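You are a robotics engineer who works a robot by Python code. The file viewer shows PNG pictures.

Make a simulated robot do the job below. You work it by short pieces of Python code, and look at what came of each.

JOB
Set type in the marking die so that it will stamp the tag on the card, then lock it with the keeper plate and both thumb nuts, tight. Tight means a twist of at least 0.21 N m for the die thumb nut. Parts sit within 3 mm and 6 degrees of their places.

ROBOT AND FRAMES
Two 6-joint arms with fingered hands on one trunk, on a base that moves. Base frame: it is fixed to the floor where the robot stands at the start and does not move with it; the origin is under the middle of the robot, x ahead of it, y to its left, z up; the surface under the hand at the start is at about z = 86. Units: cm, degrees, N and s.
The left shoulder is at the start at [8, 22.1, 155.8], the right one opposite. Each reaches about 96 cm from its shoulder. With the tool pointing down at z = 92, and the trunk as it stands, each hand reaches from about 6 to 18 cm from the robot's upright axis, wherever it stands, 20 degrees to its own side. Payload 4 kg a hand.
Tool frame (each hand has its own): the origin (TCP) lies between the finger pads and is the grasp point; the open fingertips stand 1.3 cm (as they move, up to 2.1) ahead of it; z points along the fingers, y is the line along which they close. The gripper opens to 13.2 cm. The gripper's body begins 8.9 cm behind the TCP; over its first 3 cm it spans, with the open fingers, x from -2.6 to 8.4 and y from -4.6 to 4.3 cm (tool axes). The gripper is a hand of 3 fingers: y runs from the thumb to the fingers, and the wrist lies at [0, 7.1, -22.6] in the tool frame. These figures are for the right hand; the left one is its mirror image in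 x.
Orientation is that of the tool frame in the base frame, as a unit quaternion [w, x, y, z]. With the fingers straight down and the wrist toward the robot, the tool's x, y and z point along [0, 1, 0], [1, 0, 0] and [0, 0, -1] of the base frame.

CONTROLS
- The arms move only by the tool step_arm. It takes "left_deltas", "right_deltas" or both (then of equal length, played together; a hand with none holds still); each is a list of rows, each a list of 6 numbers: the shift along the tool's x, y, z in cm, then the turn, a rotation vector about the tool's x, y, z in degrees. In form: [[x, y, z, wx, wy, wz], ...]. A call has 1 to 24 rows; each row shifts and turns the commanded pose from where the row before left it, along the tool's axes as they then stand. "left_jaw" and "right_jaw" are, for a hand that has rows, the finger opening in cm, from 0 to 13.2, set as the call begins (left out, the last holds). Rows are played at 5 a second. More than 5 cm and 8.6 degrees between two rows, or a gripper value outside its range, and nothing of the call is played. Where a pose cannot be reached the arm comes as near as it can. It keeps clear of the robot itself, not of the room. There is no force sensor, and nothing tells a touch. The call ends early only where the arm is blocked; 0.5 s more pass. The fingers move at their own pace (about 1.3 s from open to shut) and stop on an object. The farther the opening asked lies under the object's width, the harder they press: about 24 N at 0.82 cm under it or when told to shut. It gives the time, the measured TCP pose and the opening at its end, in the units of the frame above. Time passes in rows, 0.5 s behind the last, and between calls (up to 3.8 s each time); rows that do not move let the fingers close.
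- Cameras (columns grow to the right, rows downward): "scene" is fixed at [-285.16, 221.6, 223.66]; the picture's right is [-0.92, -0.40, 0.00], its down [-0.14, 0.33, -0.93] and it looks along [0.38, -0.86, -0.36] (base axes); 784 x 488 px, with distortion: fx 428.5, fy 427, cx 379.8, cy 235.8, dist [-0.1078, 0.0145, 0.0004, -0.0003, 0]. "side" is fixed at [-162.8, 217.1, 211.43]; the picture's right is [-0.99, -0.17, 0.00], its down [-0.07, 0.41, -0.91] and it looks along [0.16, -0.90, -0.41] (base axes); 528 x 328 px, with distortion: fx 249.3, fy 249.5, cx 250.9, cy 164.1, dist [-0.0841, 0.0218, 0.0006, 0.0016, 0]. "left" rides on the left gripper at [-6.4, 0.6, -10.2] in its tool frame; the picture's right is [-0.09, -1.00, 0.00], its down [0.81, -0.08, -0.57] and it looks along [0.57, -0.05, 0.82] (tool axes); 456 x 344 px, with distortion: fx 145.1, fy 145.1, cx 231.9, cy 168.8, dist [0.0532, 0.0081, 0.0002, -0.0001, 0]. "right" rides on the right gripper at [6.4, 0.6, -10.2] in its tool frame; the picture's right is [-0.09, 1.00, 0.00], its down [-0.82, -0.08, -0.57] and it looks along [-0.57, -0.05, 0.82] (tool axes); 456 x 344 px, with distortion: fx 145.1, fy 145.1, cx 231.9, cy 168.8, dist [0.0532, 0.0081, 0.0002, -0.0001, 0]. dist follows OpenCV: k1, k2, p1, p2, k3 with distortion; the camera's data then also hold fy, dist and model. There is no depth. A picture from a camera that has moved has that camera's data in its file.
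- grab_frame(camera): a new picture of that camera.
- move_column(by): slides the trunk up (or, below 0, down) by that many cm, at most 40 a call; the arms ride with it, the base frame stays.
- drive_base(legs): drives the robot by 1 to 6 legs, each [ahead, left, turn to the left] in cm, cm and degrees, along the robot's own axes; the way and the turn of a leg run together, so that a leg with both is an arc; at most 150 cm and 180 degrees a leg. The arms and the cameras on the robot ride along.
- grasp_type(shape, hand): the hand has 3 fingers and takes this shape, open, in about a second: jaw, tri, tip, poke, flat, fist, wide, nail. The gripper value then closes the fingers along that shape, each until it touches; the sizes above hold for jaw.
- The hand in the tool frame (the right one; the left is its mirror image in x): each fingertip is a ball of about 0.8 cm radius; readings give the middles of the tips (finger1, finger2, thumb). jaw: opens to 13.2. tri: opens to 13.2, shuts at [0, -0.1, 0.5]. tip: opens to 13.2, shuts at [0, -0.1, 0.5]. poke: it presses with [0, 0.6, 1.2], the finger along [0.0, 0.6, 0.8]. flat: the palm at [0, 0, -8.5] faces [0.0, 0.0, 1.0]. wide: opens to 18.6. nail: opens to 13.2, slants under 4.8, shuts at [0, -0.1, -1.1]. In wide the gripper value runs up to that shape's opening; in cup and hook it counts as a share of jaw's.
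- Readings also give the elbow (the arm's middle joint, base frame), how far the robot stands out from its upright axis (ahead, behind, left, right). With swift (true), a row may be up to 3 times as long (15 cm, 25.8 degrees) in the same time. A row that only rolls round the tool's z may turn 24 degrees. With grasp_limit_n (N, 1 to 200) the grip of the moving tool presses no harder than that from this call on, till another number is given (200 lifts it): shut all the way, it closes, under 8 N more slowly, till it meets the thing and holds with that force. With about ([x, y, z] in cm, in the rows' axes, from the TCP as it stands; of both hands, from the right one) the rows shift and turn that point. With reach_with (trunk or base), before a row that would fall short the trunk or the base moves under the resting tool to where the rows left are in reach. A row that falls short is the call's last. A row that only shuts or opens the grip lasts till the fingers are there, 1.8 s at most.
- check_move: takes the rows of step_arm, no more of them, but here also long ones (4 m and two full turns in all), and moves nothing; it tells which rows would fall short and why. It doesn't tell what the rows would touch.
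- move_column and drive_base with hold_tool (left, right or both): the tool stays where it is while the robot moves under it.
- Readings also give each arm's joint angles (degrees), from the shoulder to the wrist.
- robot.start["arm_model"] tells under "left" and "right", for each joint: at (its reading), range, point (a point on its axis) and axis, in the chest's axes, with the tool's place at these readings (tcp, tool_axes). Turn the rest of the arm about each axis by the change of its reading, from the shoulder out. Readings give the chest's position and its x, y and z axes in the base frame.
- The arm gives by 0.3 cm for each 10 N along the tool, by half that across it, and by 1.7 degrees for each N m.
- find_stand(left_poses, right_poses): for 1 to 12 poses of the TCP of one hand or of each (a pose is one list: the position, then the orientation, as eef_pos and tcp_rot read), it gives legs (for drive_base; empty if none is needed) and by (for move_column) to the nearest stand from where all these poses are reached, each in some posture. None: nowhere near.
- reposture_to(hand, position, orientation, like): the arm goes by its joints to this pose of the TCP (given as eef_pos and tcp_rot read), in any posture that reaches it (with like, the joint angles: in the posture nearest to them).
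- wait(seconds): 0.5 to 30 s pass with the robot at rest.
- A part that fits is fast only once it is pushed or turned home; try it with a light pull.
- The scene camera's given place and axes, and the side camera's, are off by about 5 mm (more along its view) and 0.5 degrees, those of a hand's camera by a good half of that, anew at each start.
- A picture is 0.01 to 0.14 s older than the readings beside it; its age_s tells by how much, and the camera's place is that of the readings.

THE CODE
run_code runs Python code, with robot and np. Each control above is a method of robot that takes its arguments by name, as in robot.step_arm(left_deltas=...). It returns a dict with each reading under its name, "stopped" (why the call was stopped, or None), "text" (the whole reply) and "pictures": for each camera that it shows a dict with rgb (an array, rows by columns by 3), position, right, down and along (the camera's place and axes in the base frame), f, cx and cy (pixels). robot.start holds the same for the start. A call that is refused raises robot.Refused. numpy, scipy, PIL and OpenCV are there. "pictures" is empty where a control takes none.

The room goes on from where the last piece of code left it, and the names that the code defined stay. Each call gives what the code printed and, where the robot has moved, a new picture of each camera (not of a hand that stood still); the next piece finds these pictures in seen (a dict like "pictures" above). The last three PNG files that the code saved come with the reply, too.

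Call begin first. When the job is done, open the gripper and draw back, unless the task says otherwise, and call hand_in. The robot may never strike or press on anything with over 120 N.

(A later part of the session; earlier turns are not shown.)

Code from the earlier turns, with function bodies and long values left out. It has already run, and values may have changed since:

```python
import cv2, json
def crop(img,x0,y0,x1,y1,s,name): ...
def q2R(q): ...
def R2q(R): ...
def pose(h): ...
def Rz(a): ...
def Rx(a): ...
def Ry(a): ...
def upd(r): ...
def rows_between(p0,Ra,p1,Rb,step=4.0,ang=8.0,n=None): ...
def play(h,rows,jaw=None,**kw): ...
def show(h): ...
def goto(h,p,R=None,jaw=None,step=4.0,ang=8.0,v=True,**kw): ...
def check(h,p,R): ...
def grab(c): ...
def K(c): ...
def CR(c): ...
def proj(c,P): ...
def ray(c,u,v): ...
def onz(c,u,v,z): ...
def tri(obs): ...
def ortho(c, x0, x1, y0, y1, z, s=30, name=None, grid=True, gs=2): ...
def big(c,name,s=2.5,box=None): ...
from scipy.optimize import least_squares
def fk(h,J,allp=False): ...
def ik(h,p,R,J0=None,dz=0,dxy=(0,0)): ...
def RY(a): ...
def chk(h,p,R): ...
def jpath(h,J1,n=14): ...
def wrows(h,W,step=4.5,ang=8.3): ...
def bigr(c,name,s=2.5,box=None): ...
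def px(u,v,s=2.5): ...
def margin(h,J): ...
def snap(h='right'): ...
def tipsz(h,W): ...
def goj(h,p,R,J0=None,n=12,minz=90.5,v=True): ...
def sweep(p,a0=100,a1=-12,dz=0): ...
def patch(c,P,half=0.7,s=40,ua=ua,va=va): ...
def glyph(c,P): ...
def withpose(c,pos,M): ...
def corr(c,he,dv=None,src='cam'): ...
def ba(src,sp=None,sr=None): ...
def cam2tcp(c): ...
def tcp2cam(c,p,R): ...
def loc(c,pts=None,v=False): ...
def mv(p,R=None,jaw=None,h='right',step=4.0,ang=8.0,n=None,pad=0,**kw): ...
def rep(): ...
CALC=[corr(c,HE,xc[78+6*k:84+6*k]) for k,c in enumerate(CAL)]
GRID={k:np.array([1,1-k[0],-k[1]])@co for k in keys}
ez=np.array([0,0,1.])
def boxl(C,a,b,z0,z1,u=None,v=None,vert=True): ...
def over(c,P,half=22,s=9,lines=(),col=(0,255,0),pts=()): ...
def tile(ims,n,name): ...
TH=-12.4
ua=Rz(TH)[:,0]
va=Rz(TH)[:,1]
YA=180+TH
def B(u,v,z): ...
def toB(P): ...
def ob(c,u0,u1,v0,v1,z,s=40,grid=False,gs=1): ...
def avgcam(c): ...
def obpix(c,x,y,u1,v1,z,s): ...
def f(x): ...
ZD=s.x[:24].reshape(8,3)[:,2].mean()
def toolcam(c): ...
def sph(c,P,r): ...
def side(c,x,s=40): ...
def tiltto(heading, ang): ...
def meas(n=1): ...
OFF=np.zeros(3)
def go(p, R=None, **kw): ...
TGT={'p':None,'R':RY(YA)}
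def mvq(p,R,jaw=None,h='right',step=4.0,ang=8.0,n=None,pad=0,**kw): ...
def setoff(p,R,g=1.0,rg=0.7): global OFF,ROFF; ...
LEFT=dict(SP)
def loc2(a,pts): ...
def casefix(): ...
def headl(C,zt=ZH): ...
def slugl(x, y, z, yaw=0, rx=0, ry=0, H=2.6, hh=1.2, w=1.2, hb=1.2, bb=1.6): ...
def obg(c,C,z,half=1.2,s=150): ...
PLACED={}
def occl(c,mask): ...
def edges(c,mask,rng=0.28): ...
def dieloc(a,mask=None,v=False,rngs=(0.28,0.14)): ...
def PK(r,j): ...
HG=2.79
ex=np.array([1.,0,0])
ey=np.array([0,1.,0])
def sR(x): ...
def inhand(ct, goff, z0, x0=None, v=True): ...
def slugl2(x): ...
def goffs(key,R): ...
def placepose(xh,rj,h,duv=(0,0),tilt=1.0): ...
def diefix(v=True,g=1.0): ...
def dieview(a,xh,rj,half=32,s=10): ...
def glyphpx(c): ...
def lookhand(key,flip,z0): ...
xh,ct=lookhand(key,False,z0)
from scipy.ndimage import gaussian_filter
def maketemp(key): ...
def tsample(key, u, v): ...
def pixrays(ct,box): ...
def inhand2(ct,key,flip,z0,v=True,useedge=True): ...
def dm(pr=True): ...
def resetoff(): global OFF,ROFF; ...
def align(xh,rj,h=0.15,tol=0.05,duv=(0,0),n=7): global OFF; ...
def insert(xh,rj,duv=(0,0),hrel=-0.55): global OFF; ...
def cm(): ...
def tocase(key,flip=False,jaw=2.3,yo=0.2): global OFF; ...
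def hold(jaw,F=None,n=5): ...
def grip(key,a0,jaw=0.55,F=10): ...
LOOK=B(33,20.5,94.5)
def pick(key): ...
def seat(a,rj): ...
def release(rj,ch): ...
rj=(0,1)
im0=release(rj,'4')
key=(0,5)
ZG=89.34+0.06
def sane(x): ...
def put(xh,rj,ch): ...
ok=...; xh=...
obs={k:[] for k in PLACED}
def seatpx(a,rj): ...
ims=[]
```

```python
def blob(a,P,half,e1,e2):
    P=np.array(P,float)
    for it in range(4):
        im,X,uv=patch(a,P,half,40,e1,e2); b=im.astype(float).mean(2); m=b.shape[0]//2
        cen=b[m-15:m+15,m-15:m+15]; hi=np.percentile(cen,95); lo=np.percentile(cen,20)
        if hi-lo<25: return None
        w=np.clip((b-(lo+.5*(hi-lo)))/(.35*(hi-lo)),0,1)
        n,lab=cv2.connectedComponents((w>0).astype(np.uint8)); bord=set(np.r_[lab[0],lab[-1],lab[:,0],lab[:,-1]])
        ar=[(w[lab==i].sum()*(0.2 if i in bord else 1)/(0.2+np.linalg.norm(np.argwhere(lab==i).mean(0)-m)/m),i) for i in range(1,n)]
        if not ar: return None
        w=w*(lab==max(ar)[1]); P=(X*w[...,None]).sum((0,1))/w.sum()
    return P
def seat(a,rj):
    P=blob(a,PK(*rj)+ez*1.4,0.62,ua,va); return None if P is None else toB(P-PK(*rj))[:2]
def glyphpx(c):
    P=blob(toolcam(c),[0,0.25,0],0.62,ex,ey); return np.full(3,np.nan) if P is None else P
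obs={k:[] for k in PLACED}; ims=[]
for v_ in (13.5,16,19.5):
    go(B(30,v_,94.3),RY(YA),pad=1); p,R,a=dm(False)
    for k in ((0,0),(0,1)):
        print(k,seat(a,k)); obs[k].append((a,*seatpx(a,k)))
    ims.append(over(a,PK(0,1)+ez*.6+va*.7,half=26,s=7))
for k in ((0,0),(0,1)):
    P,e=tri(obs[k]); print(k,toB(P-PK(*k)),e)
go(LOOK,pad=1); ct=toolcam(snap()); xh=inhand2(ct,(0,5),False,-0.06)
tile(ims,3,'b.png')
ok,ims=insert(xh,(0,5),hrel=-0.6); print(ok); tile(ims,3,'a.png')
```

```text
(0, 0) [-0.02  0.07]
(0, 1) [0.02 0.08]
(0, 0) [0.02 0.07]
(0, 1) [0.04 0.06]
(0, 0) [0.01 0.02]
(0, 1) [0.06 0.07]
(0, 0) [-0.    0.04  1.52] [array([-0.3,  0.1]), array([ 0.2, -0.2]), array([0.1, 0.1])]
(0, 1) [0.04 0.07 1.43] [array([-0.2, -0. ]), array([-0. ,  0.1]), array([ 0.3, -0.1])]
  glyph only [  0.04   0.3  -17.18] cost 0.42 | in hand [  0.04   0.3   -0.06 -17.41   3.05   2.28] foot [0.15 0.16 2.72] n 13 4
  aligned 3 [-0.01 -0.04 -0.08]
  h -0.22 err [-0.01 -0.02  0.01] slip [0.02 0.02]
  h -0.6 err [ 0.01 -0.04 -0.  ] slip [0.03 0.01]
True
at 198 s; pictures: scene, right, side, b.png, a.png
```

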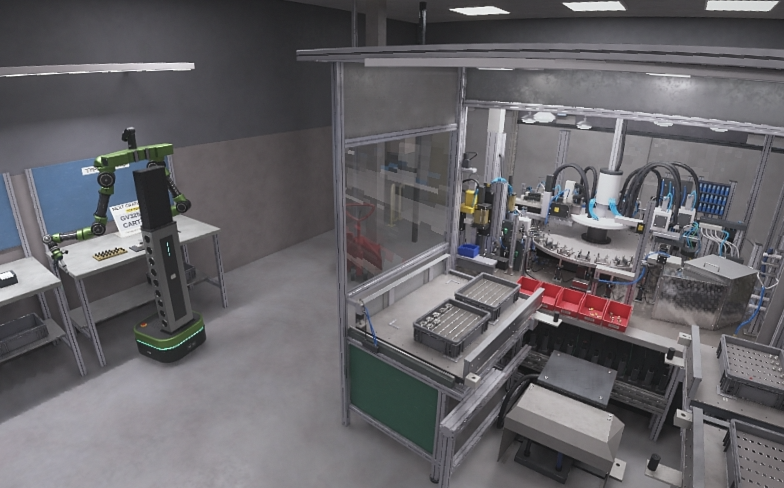

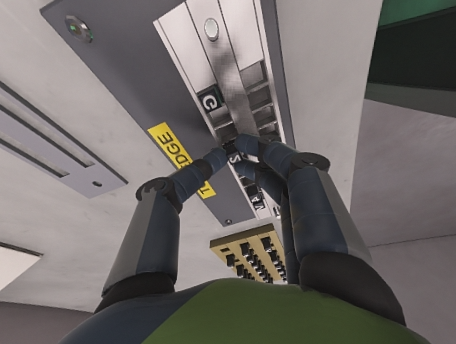

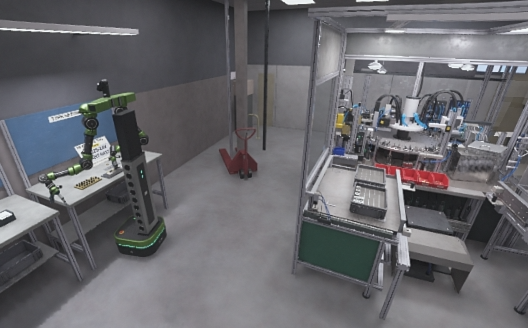

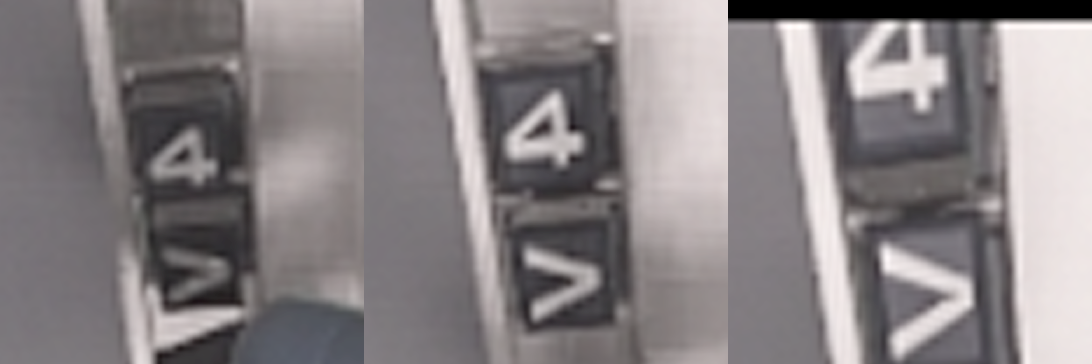

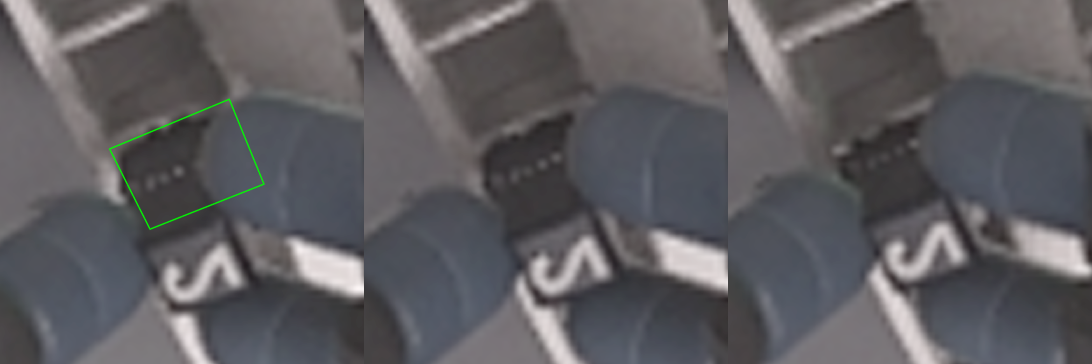

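```python
def gfit(ct,key,flip,x0):
    Rg=RY(TH if flip else YA); Ms=np.array([ua@Rg,va@Rg]); g=ct['rgb'].astype(float).mean(2)
    ug=proj(ct,x0[:3]); U,V,D=pixrays(ct,(int(ug[0])-10,int(ug[1])-9,int(ug[0])+12,int(ug[1])+11))
    def uvs(x,D):
        R=sR(x); o=R.T@(ct['position']-x[:3]); Dl=D@R; Q=o+Dl*(-o[2]/Dl[:,2])[:,None]; return Q@Ms.T
    x=x0.copy()
    for it in range(2):
        q=uvs(x,D); sel=(abs(q[:,0])<.53)&(abs(q[:,1])<.48); I=g[V[sel],U[sel]]
        def f(w):
            q=uvs(np.r_[w[:2],x0[2],w[2],x0[4:]],D[sel]); t=tsample(key,q[:,0],q[:,1])
            A=np.c_[t,np.ones_like(t)]; co=np.linalg.lstsq(A,I,rcond=None)[0]; return (A@co-I)/(0.12*np.ptp(I))
        s=least_squares(f,[x[0],x[1],x[3]],x_scale=[.02,.02,2],loss='soft_l1'); x=np.r_[s.x[:2],x0[2],s.x[2],x0[4:]]
    return x
HELD={}
def insert(xh,rj,duv=(0,0),hrel=-0.55):
    global OFF
    key,flip=HELD['key'],HELD['flip']; gref=gfit(HELD['ct'],key,flip,xh); xh0=xh.copy()
    def drift(a): return gfit(toolcam(a),key,flip,gref)-gref
    resetoff()
    go(*placepose(xh,rj,2.0,duv))
    go(*placepose(xh,rj,1.0,duv),n=6); p,R,a=dm(False); OFF=OFF+0.4*(p-TGT['p']); d1=drift(a)
    go(*placepose(xh,rj,0.5,duv),n=3); p,R,a=dm(False); OFF=OFF+0.4*(p-TGT['p']); d2=drift(a)
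    print('  drift',d1[[0,1,3]],d2[[0,1,3]]); d=(d1+d2)/2
    if abs(d[3])>1.2 or np.linalg.norm(d[:2])>0.04: xh=xh0+d
    a=align(xh,rj,0.22,duv=duv); d0=drift(a); ims=[over(a,PK(*rj)+ez*.6,half=26,s=7,lines=boxl(PK(*rj),1.76,1.38,ZD,ZD))]
    ok=True
    for h in (-0.2,hrel):
        go(*placepose(xh,rj,h,duv),n=2,pad=1); p,R,a=dm(False); e=toB(p-TGT['p']); dg=drift(a)-d0
        print('  h',h,'err',e,'slip',dg[[0,1,3]],a['tips'][:2].tolist()); ims.append(over(a,PK(*rj)+ez*.6,half=26,s=7))
        if not np.linalg.norm(dg[:2])<0.09 or e[2]>(0.19 if h>-0.3 else 0.3): ok=False; break
    HELD['x']=xh
    return ok,ims
def relook(z0=None):
    go(np.r_[TGT['p'][:2],94.3],step=1.0); resetoff(); go(LOOK,RY(YA),pad=1); ct=toolcam(snap())
    if z0 is not None: HELD['z0']=z0
    x=inhand2(ct,HELD['key'],HELD['flip'],HELD['z0']); HELD['ct']=ct; return x
HELD.update(key=(0,5),flip=False,z0=-0.06)
xh=relook()
ok,ims=insert(xh,(0,2),hrel=-0.45); print(ok); tile(ims,3,'a.png')
```

```text
glyph only [  0.15   0.31 -16.8 ] cost 0.45 | in hand [  0.15   0.31  -0.06 -17.15   2.4    4.18] foot [0.35 0.19 2.72] n 14 4
  drift [ 0.01 -0.   -0.28] [ 0.   -0.   -0.53]
  aligned 4 [0.03 0.01 0.05]
  h -0.2 err [0.03 0.07 0.29] slip [ 0.08 -0.02  0.37] [[1.19, 1.23, 0.59], [-1.22, 0.74, 0.33]]
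False
at 208 s; pictures: scene, right, side, a.png
```

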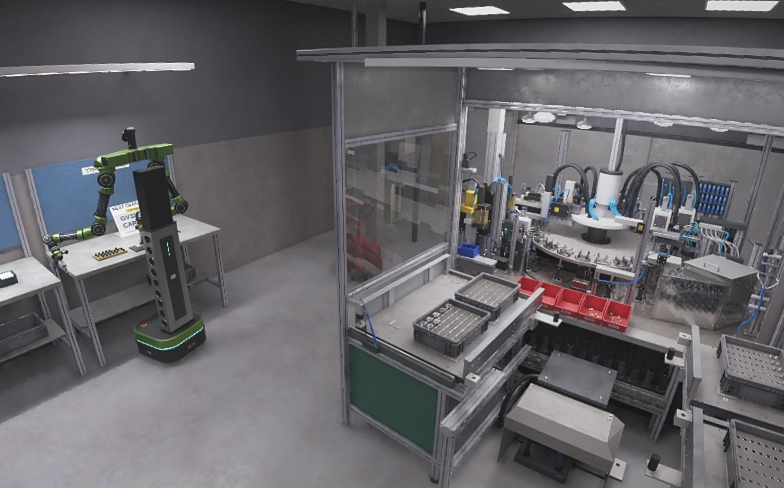

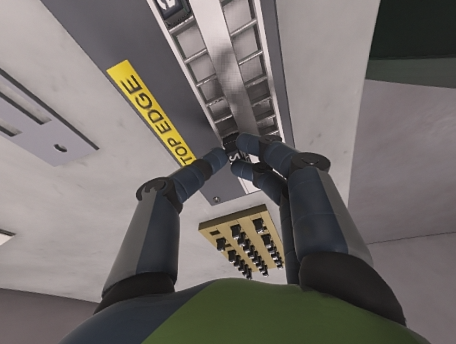

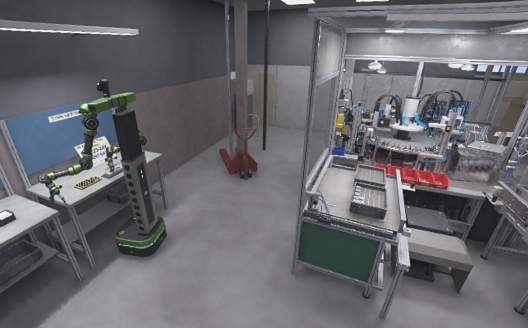

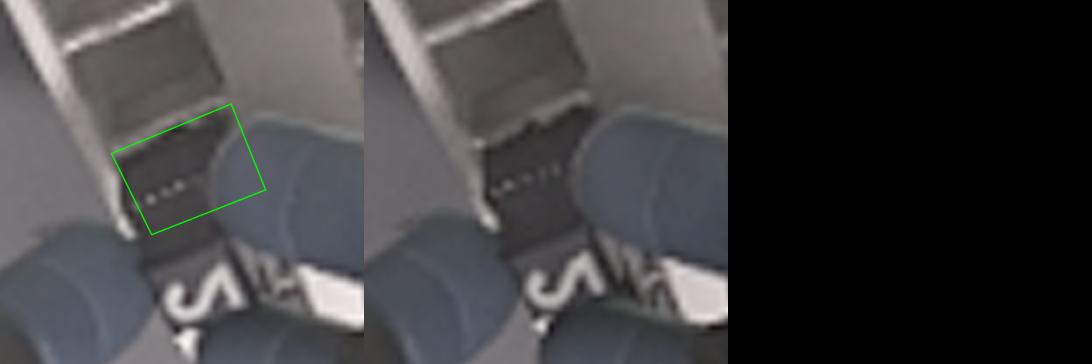

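```python
p,R,a=dm(); print(a['tips'],a['gap'],toB(p),toB(PK(0,2)))
P=blob(a,PK(0,2)+ez*2.8,0.62,ua,va); print('glyph if at 2.8:',toB(P-PK(0,2)), 'cam',toB(a['position']))
def slugw(rj,h,du=0,dv=0):
    C=PK(*rj)+B(du,dv,0); L=boxl(C,1.17,1.17,ZD+h+2.62,ZD+h+2.62)
    q=lambda u,z:C+B(u,-.6,0)+ez*(h+z)
    return L+[(q(-.8,0),q(.8,0)),(q(-.8,1.4),q(.8,1.4)),(q(.8,0),q(.8,1.4))]
tile([over(a,PK(0,2)+ez*1.2,half=22,s=15),over(a,PK(0,2)+ez*1.2,half=22,s=15,lines=slugw((0,2),0))],2,'a.png')
```

```text
208.3 57 err [0.13 0.11 0.12] raw [0.03 0.19 0.41] [ 0.31 -0.21 -0.09] [3.09, 15.03, 155.9]
[[ 1.19  1.23  0.59]
 [-1.22  0.74  0.33]
 [ 0.   -1.13  0.39]] 0.52 [30.61  9.45 92.  ] [30.1   9.19 89.35]
glyph if at 2.8: [ 0.14 -0.04  2.8 ] cam [ 28.49   3.1  101.94]
at 211 s; pictures: a.png
```

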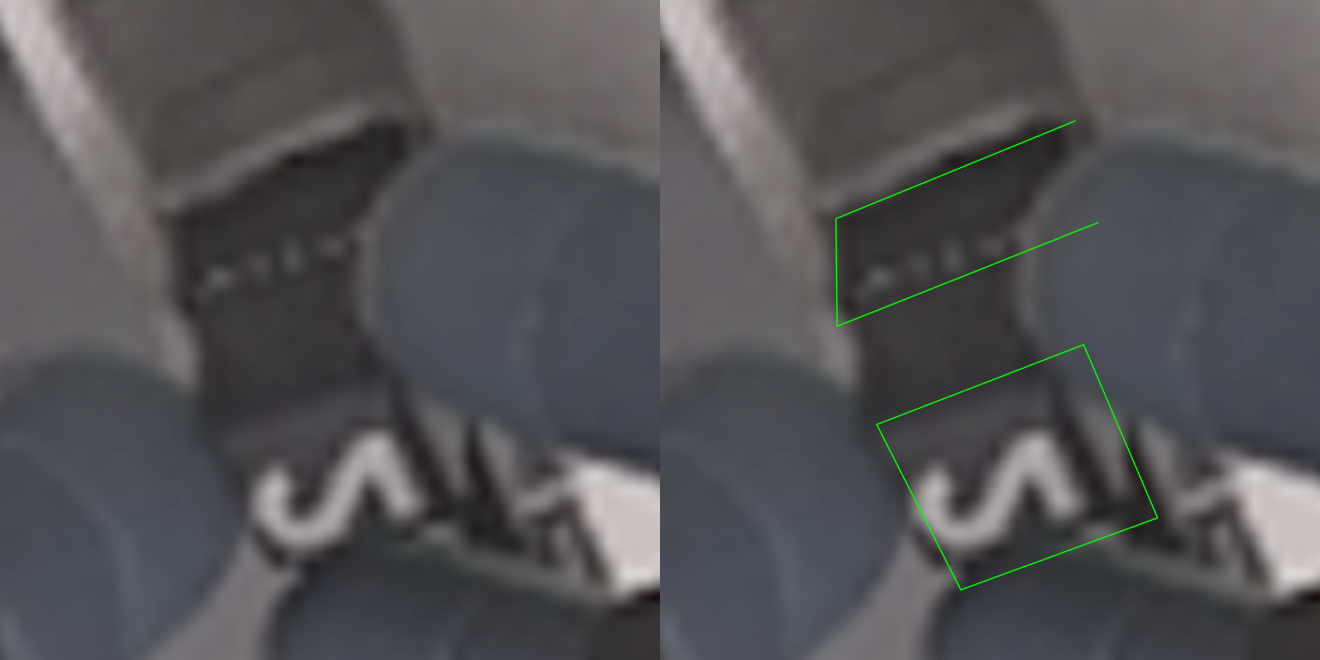

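```python
g0=glyphpx(a); pa=p.copy()
go(TGT['p']+B(-0.12,-0.2,0.0),n=2,pad=2); p,R,a2=dm(); print(toB(p-pa),glyphpx(a2)-g0,a2['tips'].tolist())
P=blob(a2,PK(0,2)+ez*2.8,0.62,ua,va); print('glyph if at 2.8:',toB(P-PK(0,2)))
tile([over(a,PK(0,2)+ez*1.2,half=22,s=15),over(a2,PK(0,2)+ez*1.2,half=22,s=15)],2,'a.png')
```

```text
212.3 54 err [0.17 0.2  0.1 ] raw [0.08 0.28 0.39] [ 0.61 -0.41 -0.07] [3.01, 15.05, 155.85]
[-0.08 -0.11 -0.02] [ 0.03 -0.    0.  ] [[1.19, 1.23, 0.59], [-1.2, 0.49, 0.17], [0.0, -1.13, 0.39]]
glyph if at 2.8: [ 0.05 -0.18  2.8 ]
at 212 s; pictures: scene, side, a.png
```

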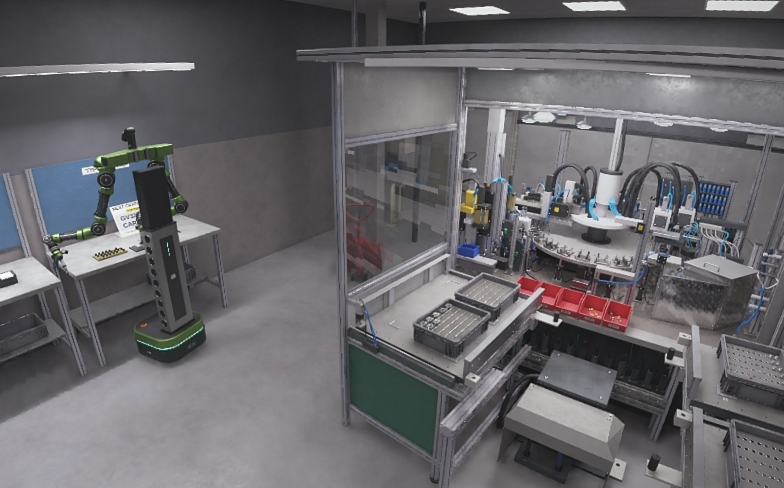

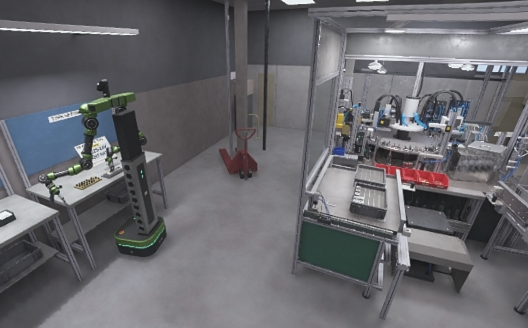

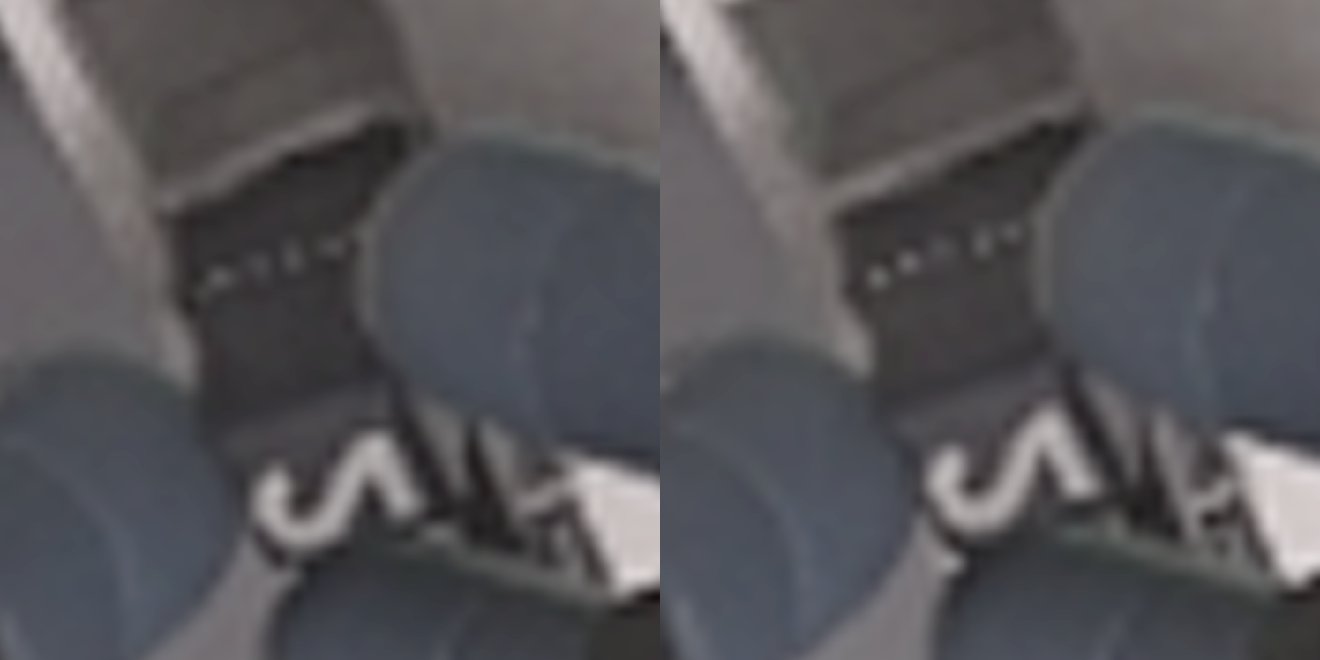

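```python
hold(1.15,n=4); p,R,a3=dm(); print(a3['tips'].tolist())
tile([over(a3,PK(0,2)+ez*1.2,half=26,s=12,lines=boxl(PK(0,2),1.17,1.17,ZD+1.28,ZD+1.28))],1,'a.png')
```

```text
214.2 54 err [ 0.19  0.1  -0.  ] raw [0.09 0.19 0.29] [ 0.33 -0.35 -0.04] [3.01, 14.91, 155.89]
[[1.24, 1.48, 0.65], [-1.23, 0.52, 0.08], [0.05, -1.37, 0.56]]
at 214 s; pictures: scene, right, side, a.png
```

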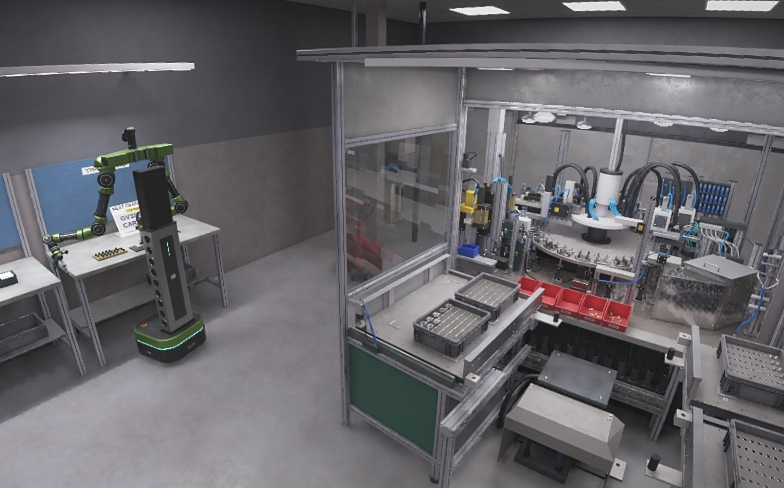

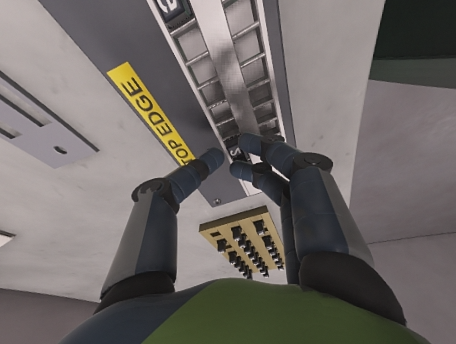

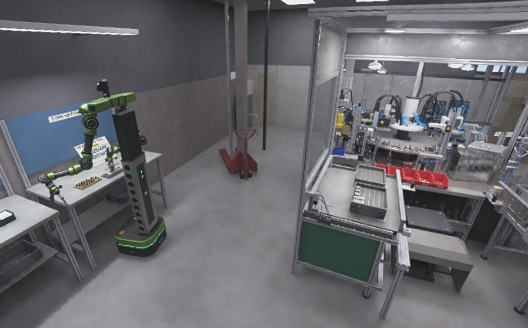

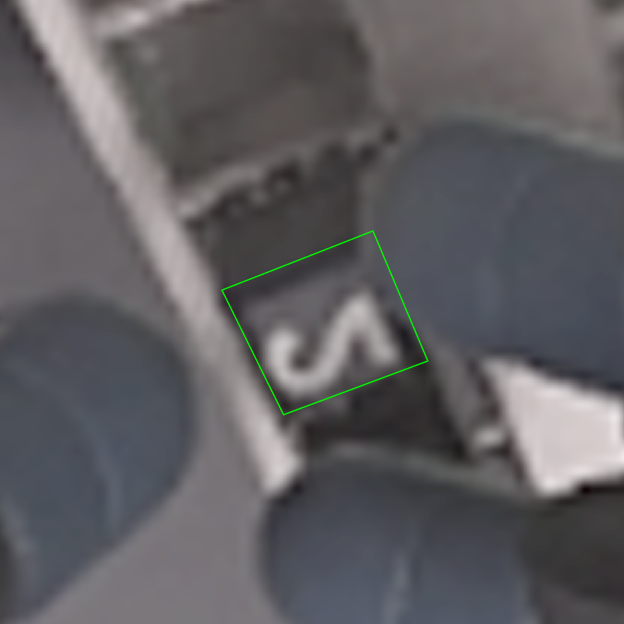

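```python
go(TGT['p']+[0,0,2.5],step=0.8); PLACED[(0,2)]='2'; resetoff()
go(PK(0,2)+va*1.5+ez*4.6,RY(YA),jaw=2.3); p,R,a=dm(False); print([seat(a,k) for k in ((0,0),(0,1),(0,2))])
im0=over(a,PK(0,1)+ez*.6,half=26,s=7)
def tocase(key,flip=False,jaw=2.3,yo=0.2,xo=0.0,again=False):
    global OFF
    R=RY(TH if flip else YA); P=GRID[key].copy()-yo*R[:,1]-xo*R[:,0]
    if not again:
        resetoff()
        go([P[0],P[1],92.6],R,jaw=jaw)
        go([P[0],P[1],91.0],R,n=6); p,_,a,n=cm(); OFF=OFF+0.4*(p-TGT['p'])
        go([P[0],P[1],90.6],R,n=2); p,_,a,n=cm(); OFF=OFF+0.4*(p-TGT['p'])
    for i in range(5):
        go([P[0],P[1],ZG],R,n=3 if i==0 else 1,pad=1,jaw=jaw); p,_,a,n=cm(); e=toB(p-TGT['p'])
        if abs(e[1])<0.045 and abs(e[0])<0.1 and abs(e[2])<0.06: break
        OFF=OFF+0.6*(p-TGT['p'])
    print('  at type',i+1,n,e,'glyph',glyphpx(a)[:2]-goffs(key,R)[:2]); return a
def quickyaw(a,key,flip,z0):
    ct=toolcam(a); P=glyphpx(a)-goffs(key,RY(TH if flip else YA)); 
    return gfit(ct,key,flip,np.array([P[0]-0.62*z0,P[1],z0,0,0,0]))
ZG=89.34+0.08
key=(0,1); LEFT.pop(key,None)
a=tocase(key,xo=0.13); hold(0.6,10); p,R,a1,n=cm(); z0=0.5*(p[2]+cam2tcp(a)[0][2])-GRID[key][2]
print(a1['tips'].tolist(),a1['gap'],z0,quickyaw(a1,key,False,z0))
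tile([im0,over(toolcam(a),[0,0,1],half=26,s=7),over(toolcam(a1),[0,0,1],half=26,s=7)],3,'a.png')
```

```text
[array([-0.03,  0.15]), array([-0.03,  0.15]), array([-0.01,  0.09])]
  at type 1 7 [ 0.01 -0.02  0.03] glyph [0.18 0.2 ]
[[1.12, 0.9, 0.44], [-1.21, 1.3, 0.52], [0.01, -1.11, 0.32]] 0.71 0.10359727211989878 [-0.13  0.28  0.1   5.97  0.    0.  ]
at 226 s; pictures: scene, right, side, a.png
```

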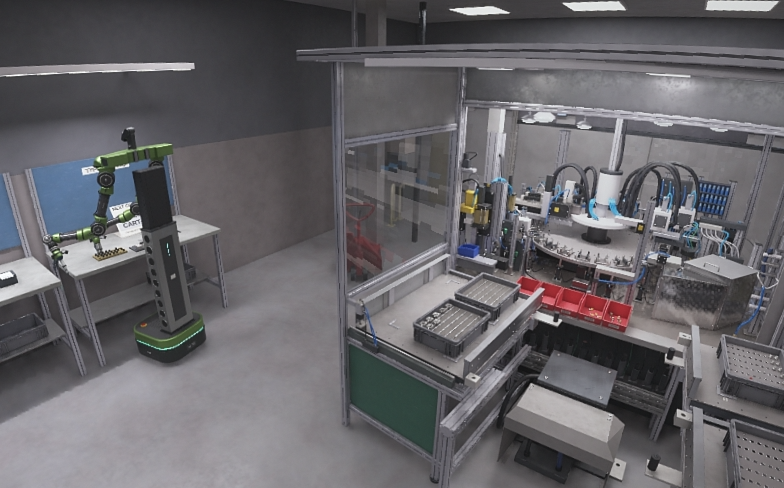

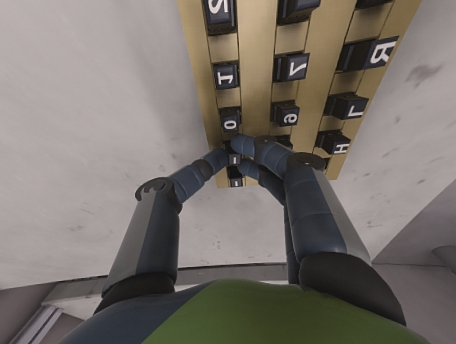

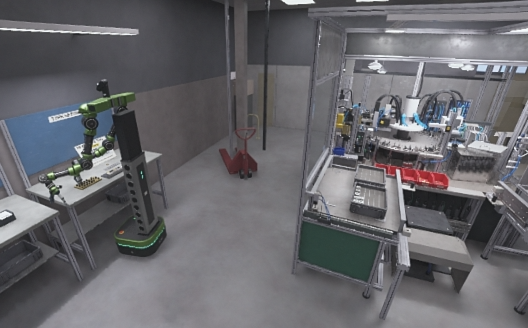

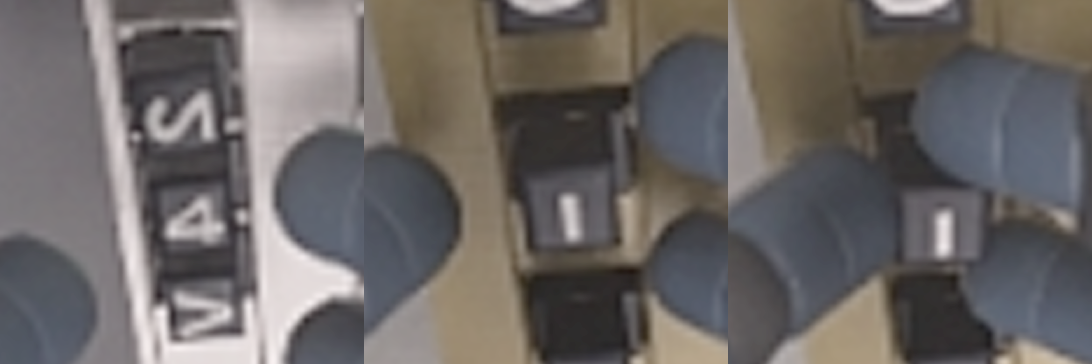

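```python
def liftlook(key,flip,z0):
    go(TGT['p']+[0,0,1.2],step=0.5); go(TGT['p']+[0,0,3.0],step=1.5)
    HELD.update(key=key,flip=flip,z0=z0)
    x=relook(); return x,over(HELD['ct'],[0,0,1],half=26,s=7,lines=slugl2(x))
def sane(x): return x is not None and abs(x[0])<0.3 and 0<x[1]<0.5 and abs(x[3])<22 and abs(x[4])<8 and abs(x[5])<9
def put(xh,rj,ch):
    if not sane(xh): print('odd hold'); return False,[]
    ok,ims=insert(xh,rj,hrel=-0.45)
    if not ok: print('NOT IN'); return False,ims
    return True,[ims[-1],release(rj,ch)]
xh,im=liftlook(key,False,z0)
ok,ims=put(xh,(0,3),'-'); tile([im]+ims,4,'a.png')
```

```text
glyph only [ 0.06  0.33 19.22] cost 0.42 | in hand [ 0.07  0.33  0.1  18.53  3.53 -2.26] foot [-0.04  0.16  2.89] n 3 4
  drift [-0.12 -0.03  4.05] [-0.11  0.03  3.54]
  aligned 1 [-0.03 -0.04 -0.04]
  h -0.2 err [-0.   -0.03 -0.01] slip [-0.2   0.03 -1.21] [[1.21, 1.06, 0.52], [-1.17, 1.29, 0.59]]
NOT IN
at 237 s; pictures: scene, right, side, a.png
```

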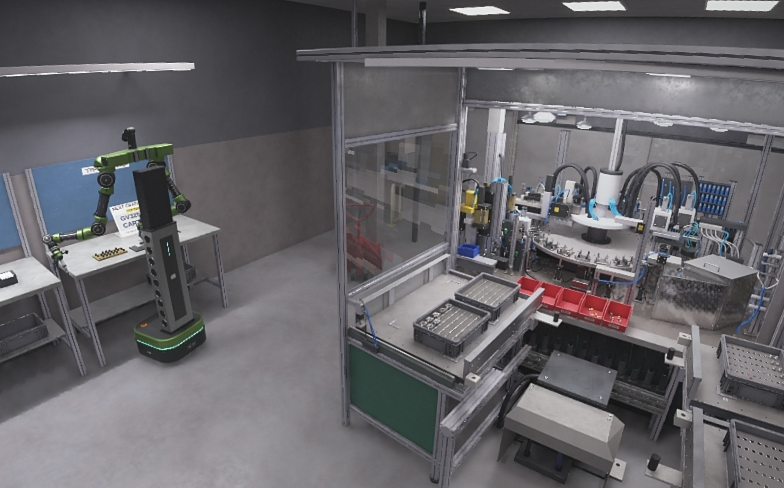

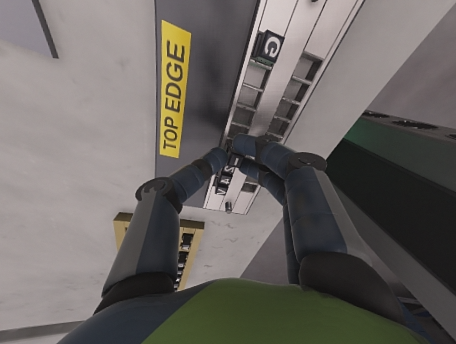

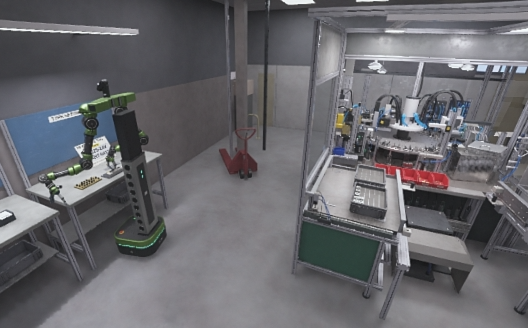

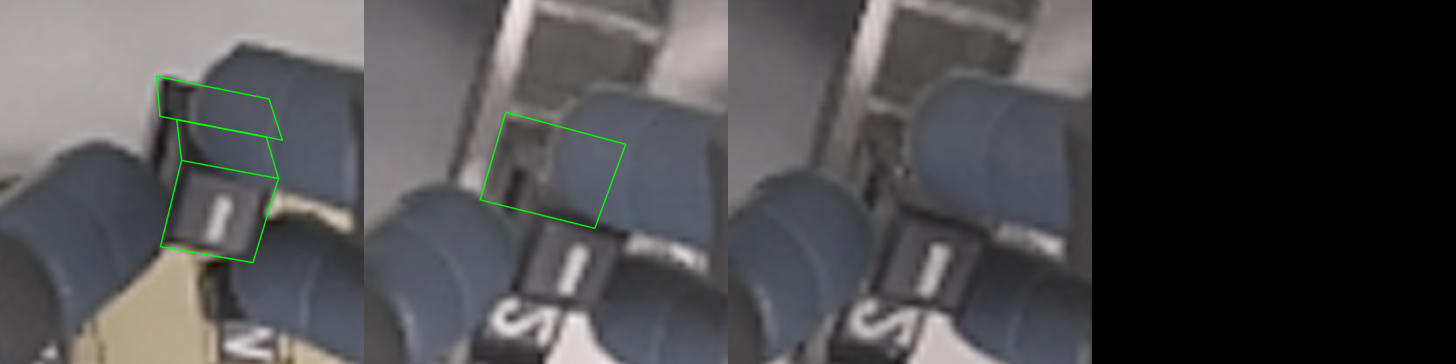

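```python
p,R,a=dm(); print(a['tips'].tolist(),a['gap'],HELD['x'],glyphpx(a))
P=blob(a,PK(0,3)+ez*2.8,0.5,ua,va); print('glyph if at 2.8:',toB(P-PK(0,3)), 'cam',toB(a['position']-PK(0,3)))
def slugw(rj,h,du=0,dv=0):
    C=PK(*rj)+B(du,dv,0); L=boxl(C,1.17,1.17,ZD+h+2.62,ZD+h+2.62)
    q=lambda u,z,v=-.6:C+B(u,v,0)+ez*(h+z)
    return L+[(q(-.8,0),q(.8,0)),(q(-.8,1.1),q(.8,1.1)),(q(.8,0),q(.8,1.1)),(q(.8,0),q(.8,0,.6))]
tile([over(a,PK(0,3)+ez*1.2,half=22,s=15),over(a,PK(0,3)+ez*1.2,half=22,s=15,lines=slugw((0,3),0))],2,'a.png')
```

```text
236.9 50 err [-0.   -0.03 -0.01] raw [-0.07 -0.    0.04] [ 0.06 -0.24 -0.01] [3.11, 14.9, 155.94]
[[1.21, 1.06, 0.52], [-1.17, 1.29, 0.59], [0.02, -1.08, 0.41]] 0.57 [-0.05  0.33  0.1  22.32  3.53 -2.26] [-0.18  0.39  0.  ]
glyph if at 2.8: [-0.05 -0.03  2.8 ] cam [ 2.66 -5.59 13.01]
at 237 s; pictures: a.png
```

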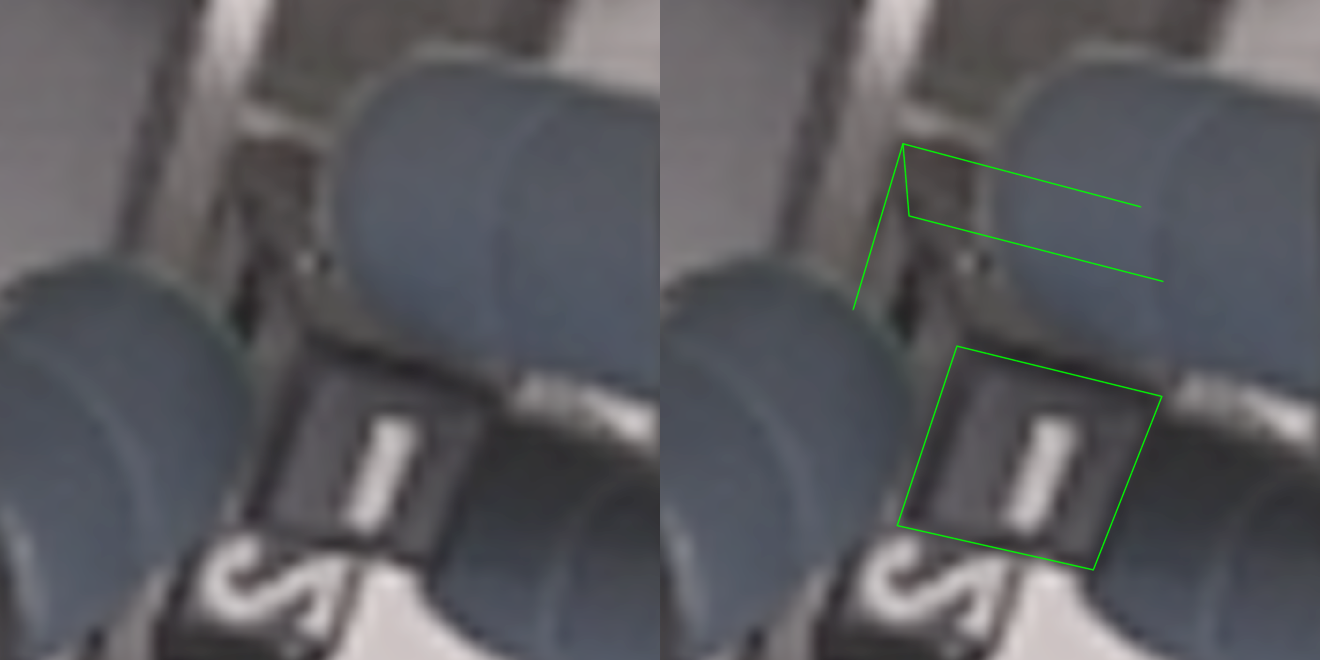

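```python
hold(0.25,6,n=4); c=snap(); print(c['tips'].tolist(),c['gap'],glyphpx(c))
xh=relook(z0=0.0); ct=HELD['ct']; print(ct['tips'].tolist())
tile([over(toolcam(c),[0,0,1],half=22,s=11),over(ct,[0,0,1],half=22,s=11),over(ct,[0,0,1],half=22,s=11,lines=slugl2(xh))],3,'a.png')
```

```text
[[1.16, 0.81, 0.48], [-1.15, 1.21, 0.54], [0.02, -1.08, 0.41]] 0.58 [-0.25  0.37  0.  ]
  glyph only [-0.23  0.36 24.2 ] cost 0.34 | in hand [-0.23  0.36 -0.   25.66  1.72 -8.4 ] foot [-0.64  0.28  2.76] n 0 0
[[1.24, 0.66, 0.35], [-1.15, 1.21, 0.54], [0.02, -1.08, 0.41]]
at 241 s; pictures: scene, right, side, a.png
```

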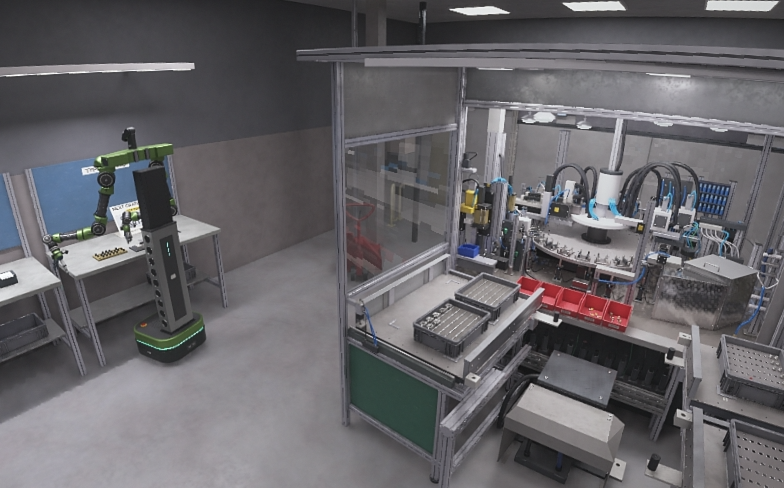

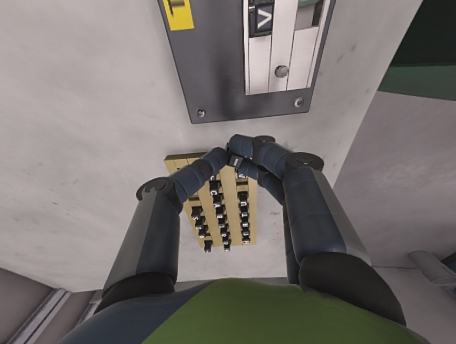

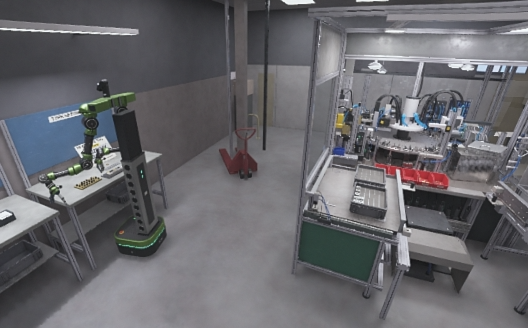

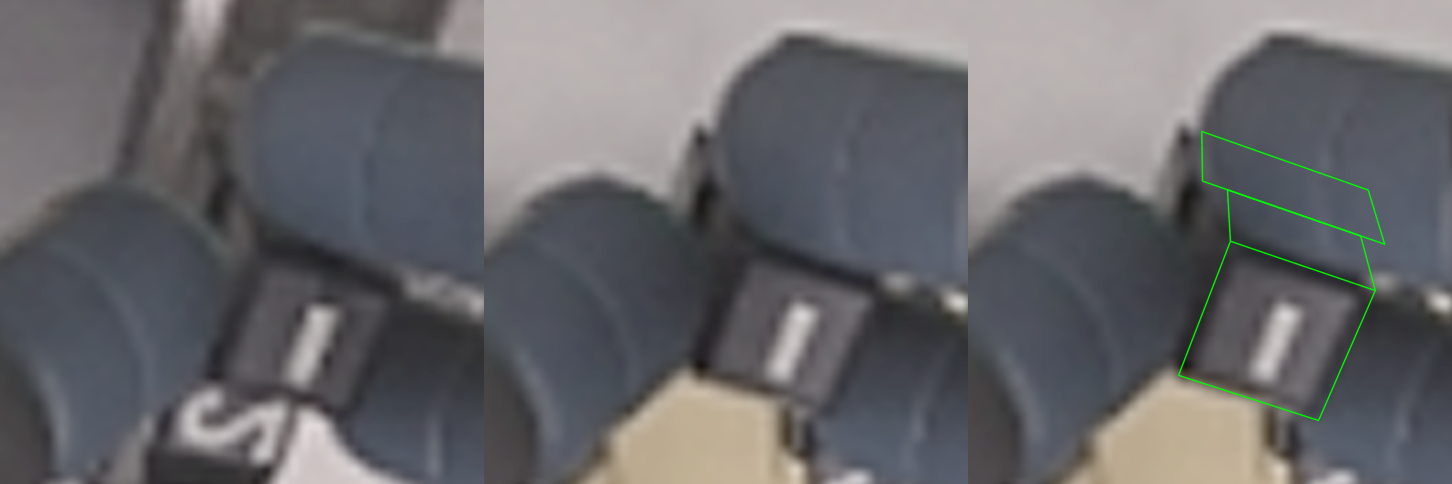

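```python
go(LOOK+[0,0,0.3],pad=3); go(LOOK,pad=1); ct2=toolcam(snap()); print(glyphpx(ct),glyphpx(ct2),ct2['tips'].tolist())
def crop2px(c,P,half,s,x,y):
    u,v=proj(c,np.array(P,float)); return np.array([(x+.5)/s-.5+int(u)-half,(y+.5)/s-.5+int(v)-half])
def fitcorner(ct,x0,uv):
    f=lambda w:proj(ct,x0[:3]+sR(np.r_[x0[:4],w])@np.array([.6,-.8,HG]))-uv
    return np.r_[x0[:4],least_squares(f,[0,0]).x]
def slugl2(x):
    R=sR(x); L=slugl(0,0,0.19,H=HG-.19,w=1.17,hb=1.17,hh=1.5)+[(np.array([.6,-.8,HG]),np.array([-.6,-.8,HG])),(np.array([.6,-.8,HG-1.1]),np.array([-.6,-.8,HG-1.1]))]
    return [(x[:3]+R@a,x[:3]+R@b) for a,b in L]
x1=fitcorner(ct,xh,crop2px(ct,[0,0,1],22,11,216,120)); print(x1,x1[:3]+sR(x1)@[0,0,HG])
tile([over(ct2,[0,0,1],half=16,s=20),over(ct2,[0,0,1],half=16,s=20,lines=slugl2(x1))],2,'a.png')
```

```text
[-0.22  0.36  0.  ] [-0.24  0.42  0.  ] [[1.24, 0.66, 0.35], [-1.15, 1.21, 0.54], [0.0, -0.97, 0.46]]
[-0.23  0.36 -0.   25.66  4.65 -5.83] [-0.52  0.14  2.77]
at 243 s; pictures: scene, side, a.png
```

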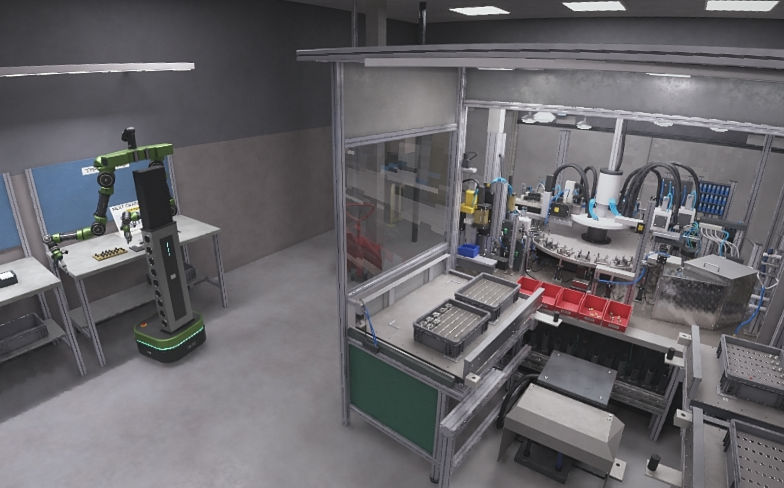

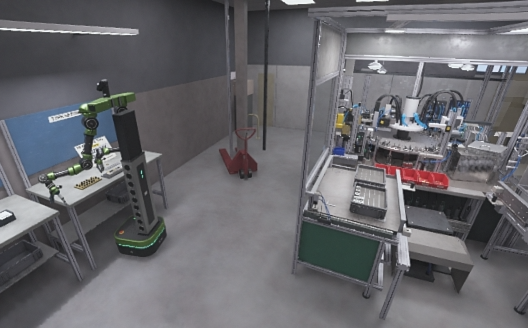

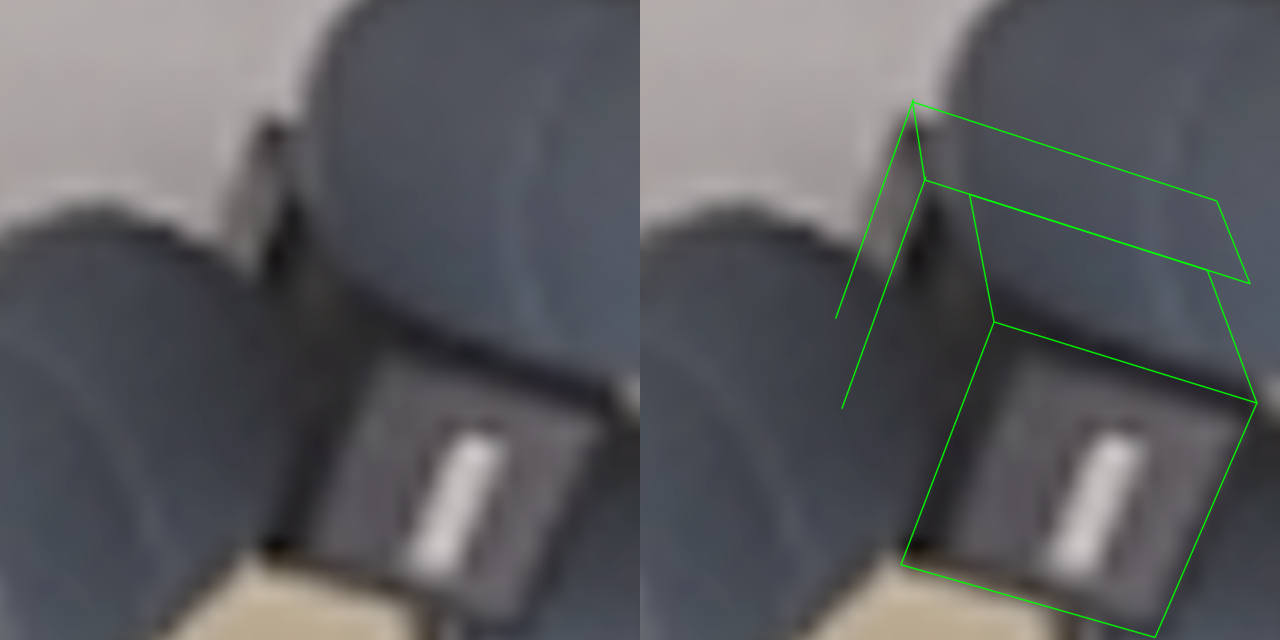

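```python
best=[]
for z in np.arange(85.5,86.7,0.05):
    A_=[ob(CALC[k],24.5,29,34,44,z,s=12).astype(float).mean(2) for k in (1,8,9,2)]
    A_=[gaussian_filter(x,1)-gaussian_filter(x,6) for x in A_]; A_=[(x/x.std())[6:-6,6:-6] for x in A_]
    best.append((np.mean([(A_[0]*A_[1]).mean(),(A_[3]*A_[1]).mean(),(A_[3]*A_[2]).mean()]),z))
print(sorted(best)[-3:]); ZT=max(best)[1]
if not 85.7<ZT<86.4: ZT=86.1
x2=fitcorner(ct2,np.r_[-0.25,0.40,0,26,0,0],crop2px(ct2,[0,0,1],16,20,274,118)); print(x2)
x2[5]-=1.5
Rh=RY(YA)@sR(x2).T; foot=x2[:3]+sR(x2)@[0,0,HG]
def tabpose(h): return B(43,17,ZT+h)-Rh@foot,Rh
J,e=chk('right',*tabpose(0)); print(J,e)
assert e<0.1
resetoff(); go(*tabpose(4.5)); go(*tabpose(0.7),step=1.5); ims=[]
for h in (0.3,0.1,-0.1,-0.25):
    go(*tabpose(h),pad=1); p,R,a=meas(); print(h,toB(p-TGT['p']),glyphpx(a)); ims.append(over(toolcam(a),[0,0,1],half=20,s=9))
tile(ims,4,'a.png')
```

```text
[(np.float64(0.08985981390509344), np.float64(85.64999999999999)), (np.float64(0.09192048398737866), np.float64(85.74999999999999)), (np.float64(0.09243639924952407), np.float64(85.69999999999999))]
[-0.25  0.4   0.   26.    5.66 -7.62]
[ -30.   -5.    0.   91.  -20.  -56. -160.] 0
0.3 [-0.03 -0.02 -0.13] [-0.24  0.41  0.  ]
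0.1 [-0.02 -0.15 -0.13] [-0.24  0.41  0.  ]
-0.1 [-0.06 -0.05 -0.07] [-0.24  0.41  0.  ]
-0.25 [-0.04  0.01 -0.13] [-0.24  0.41  0.  ]
at 248 s; pictures: scene, right, side, a.png
```

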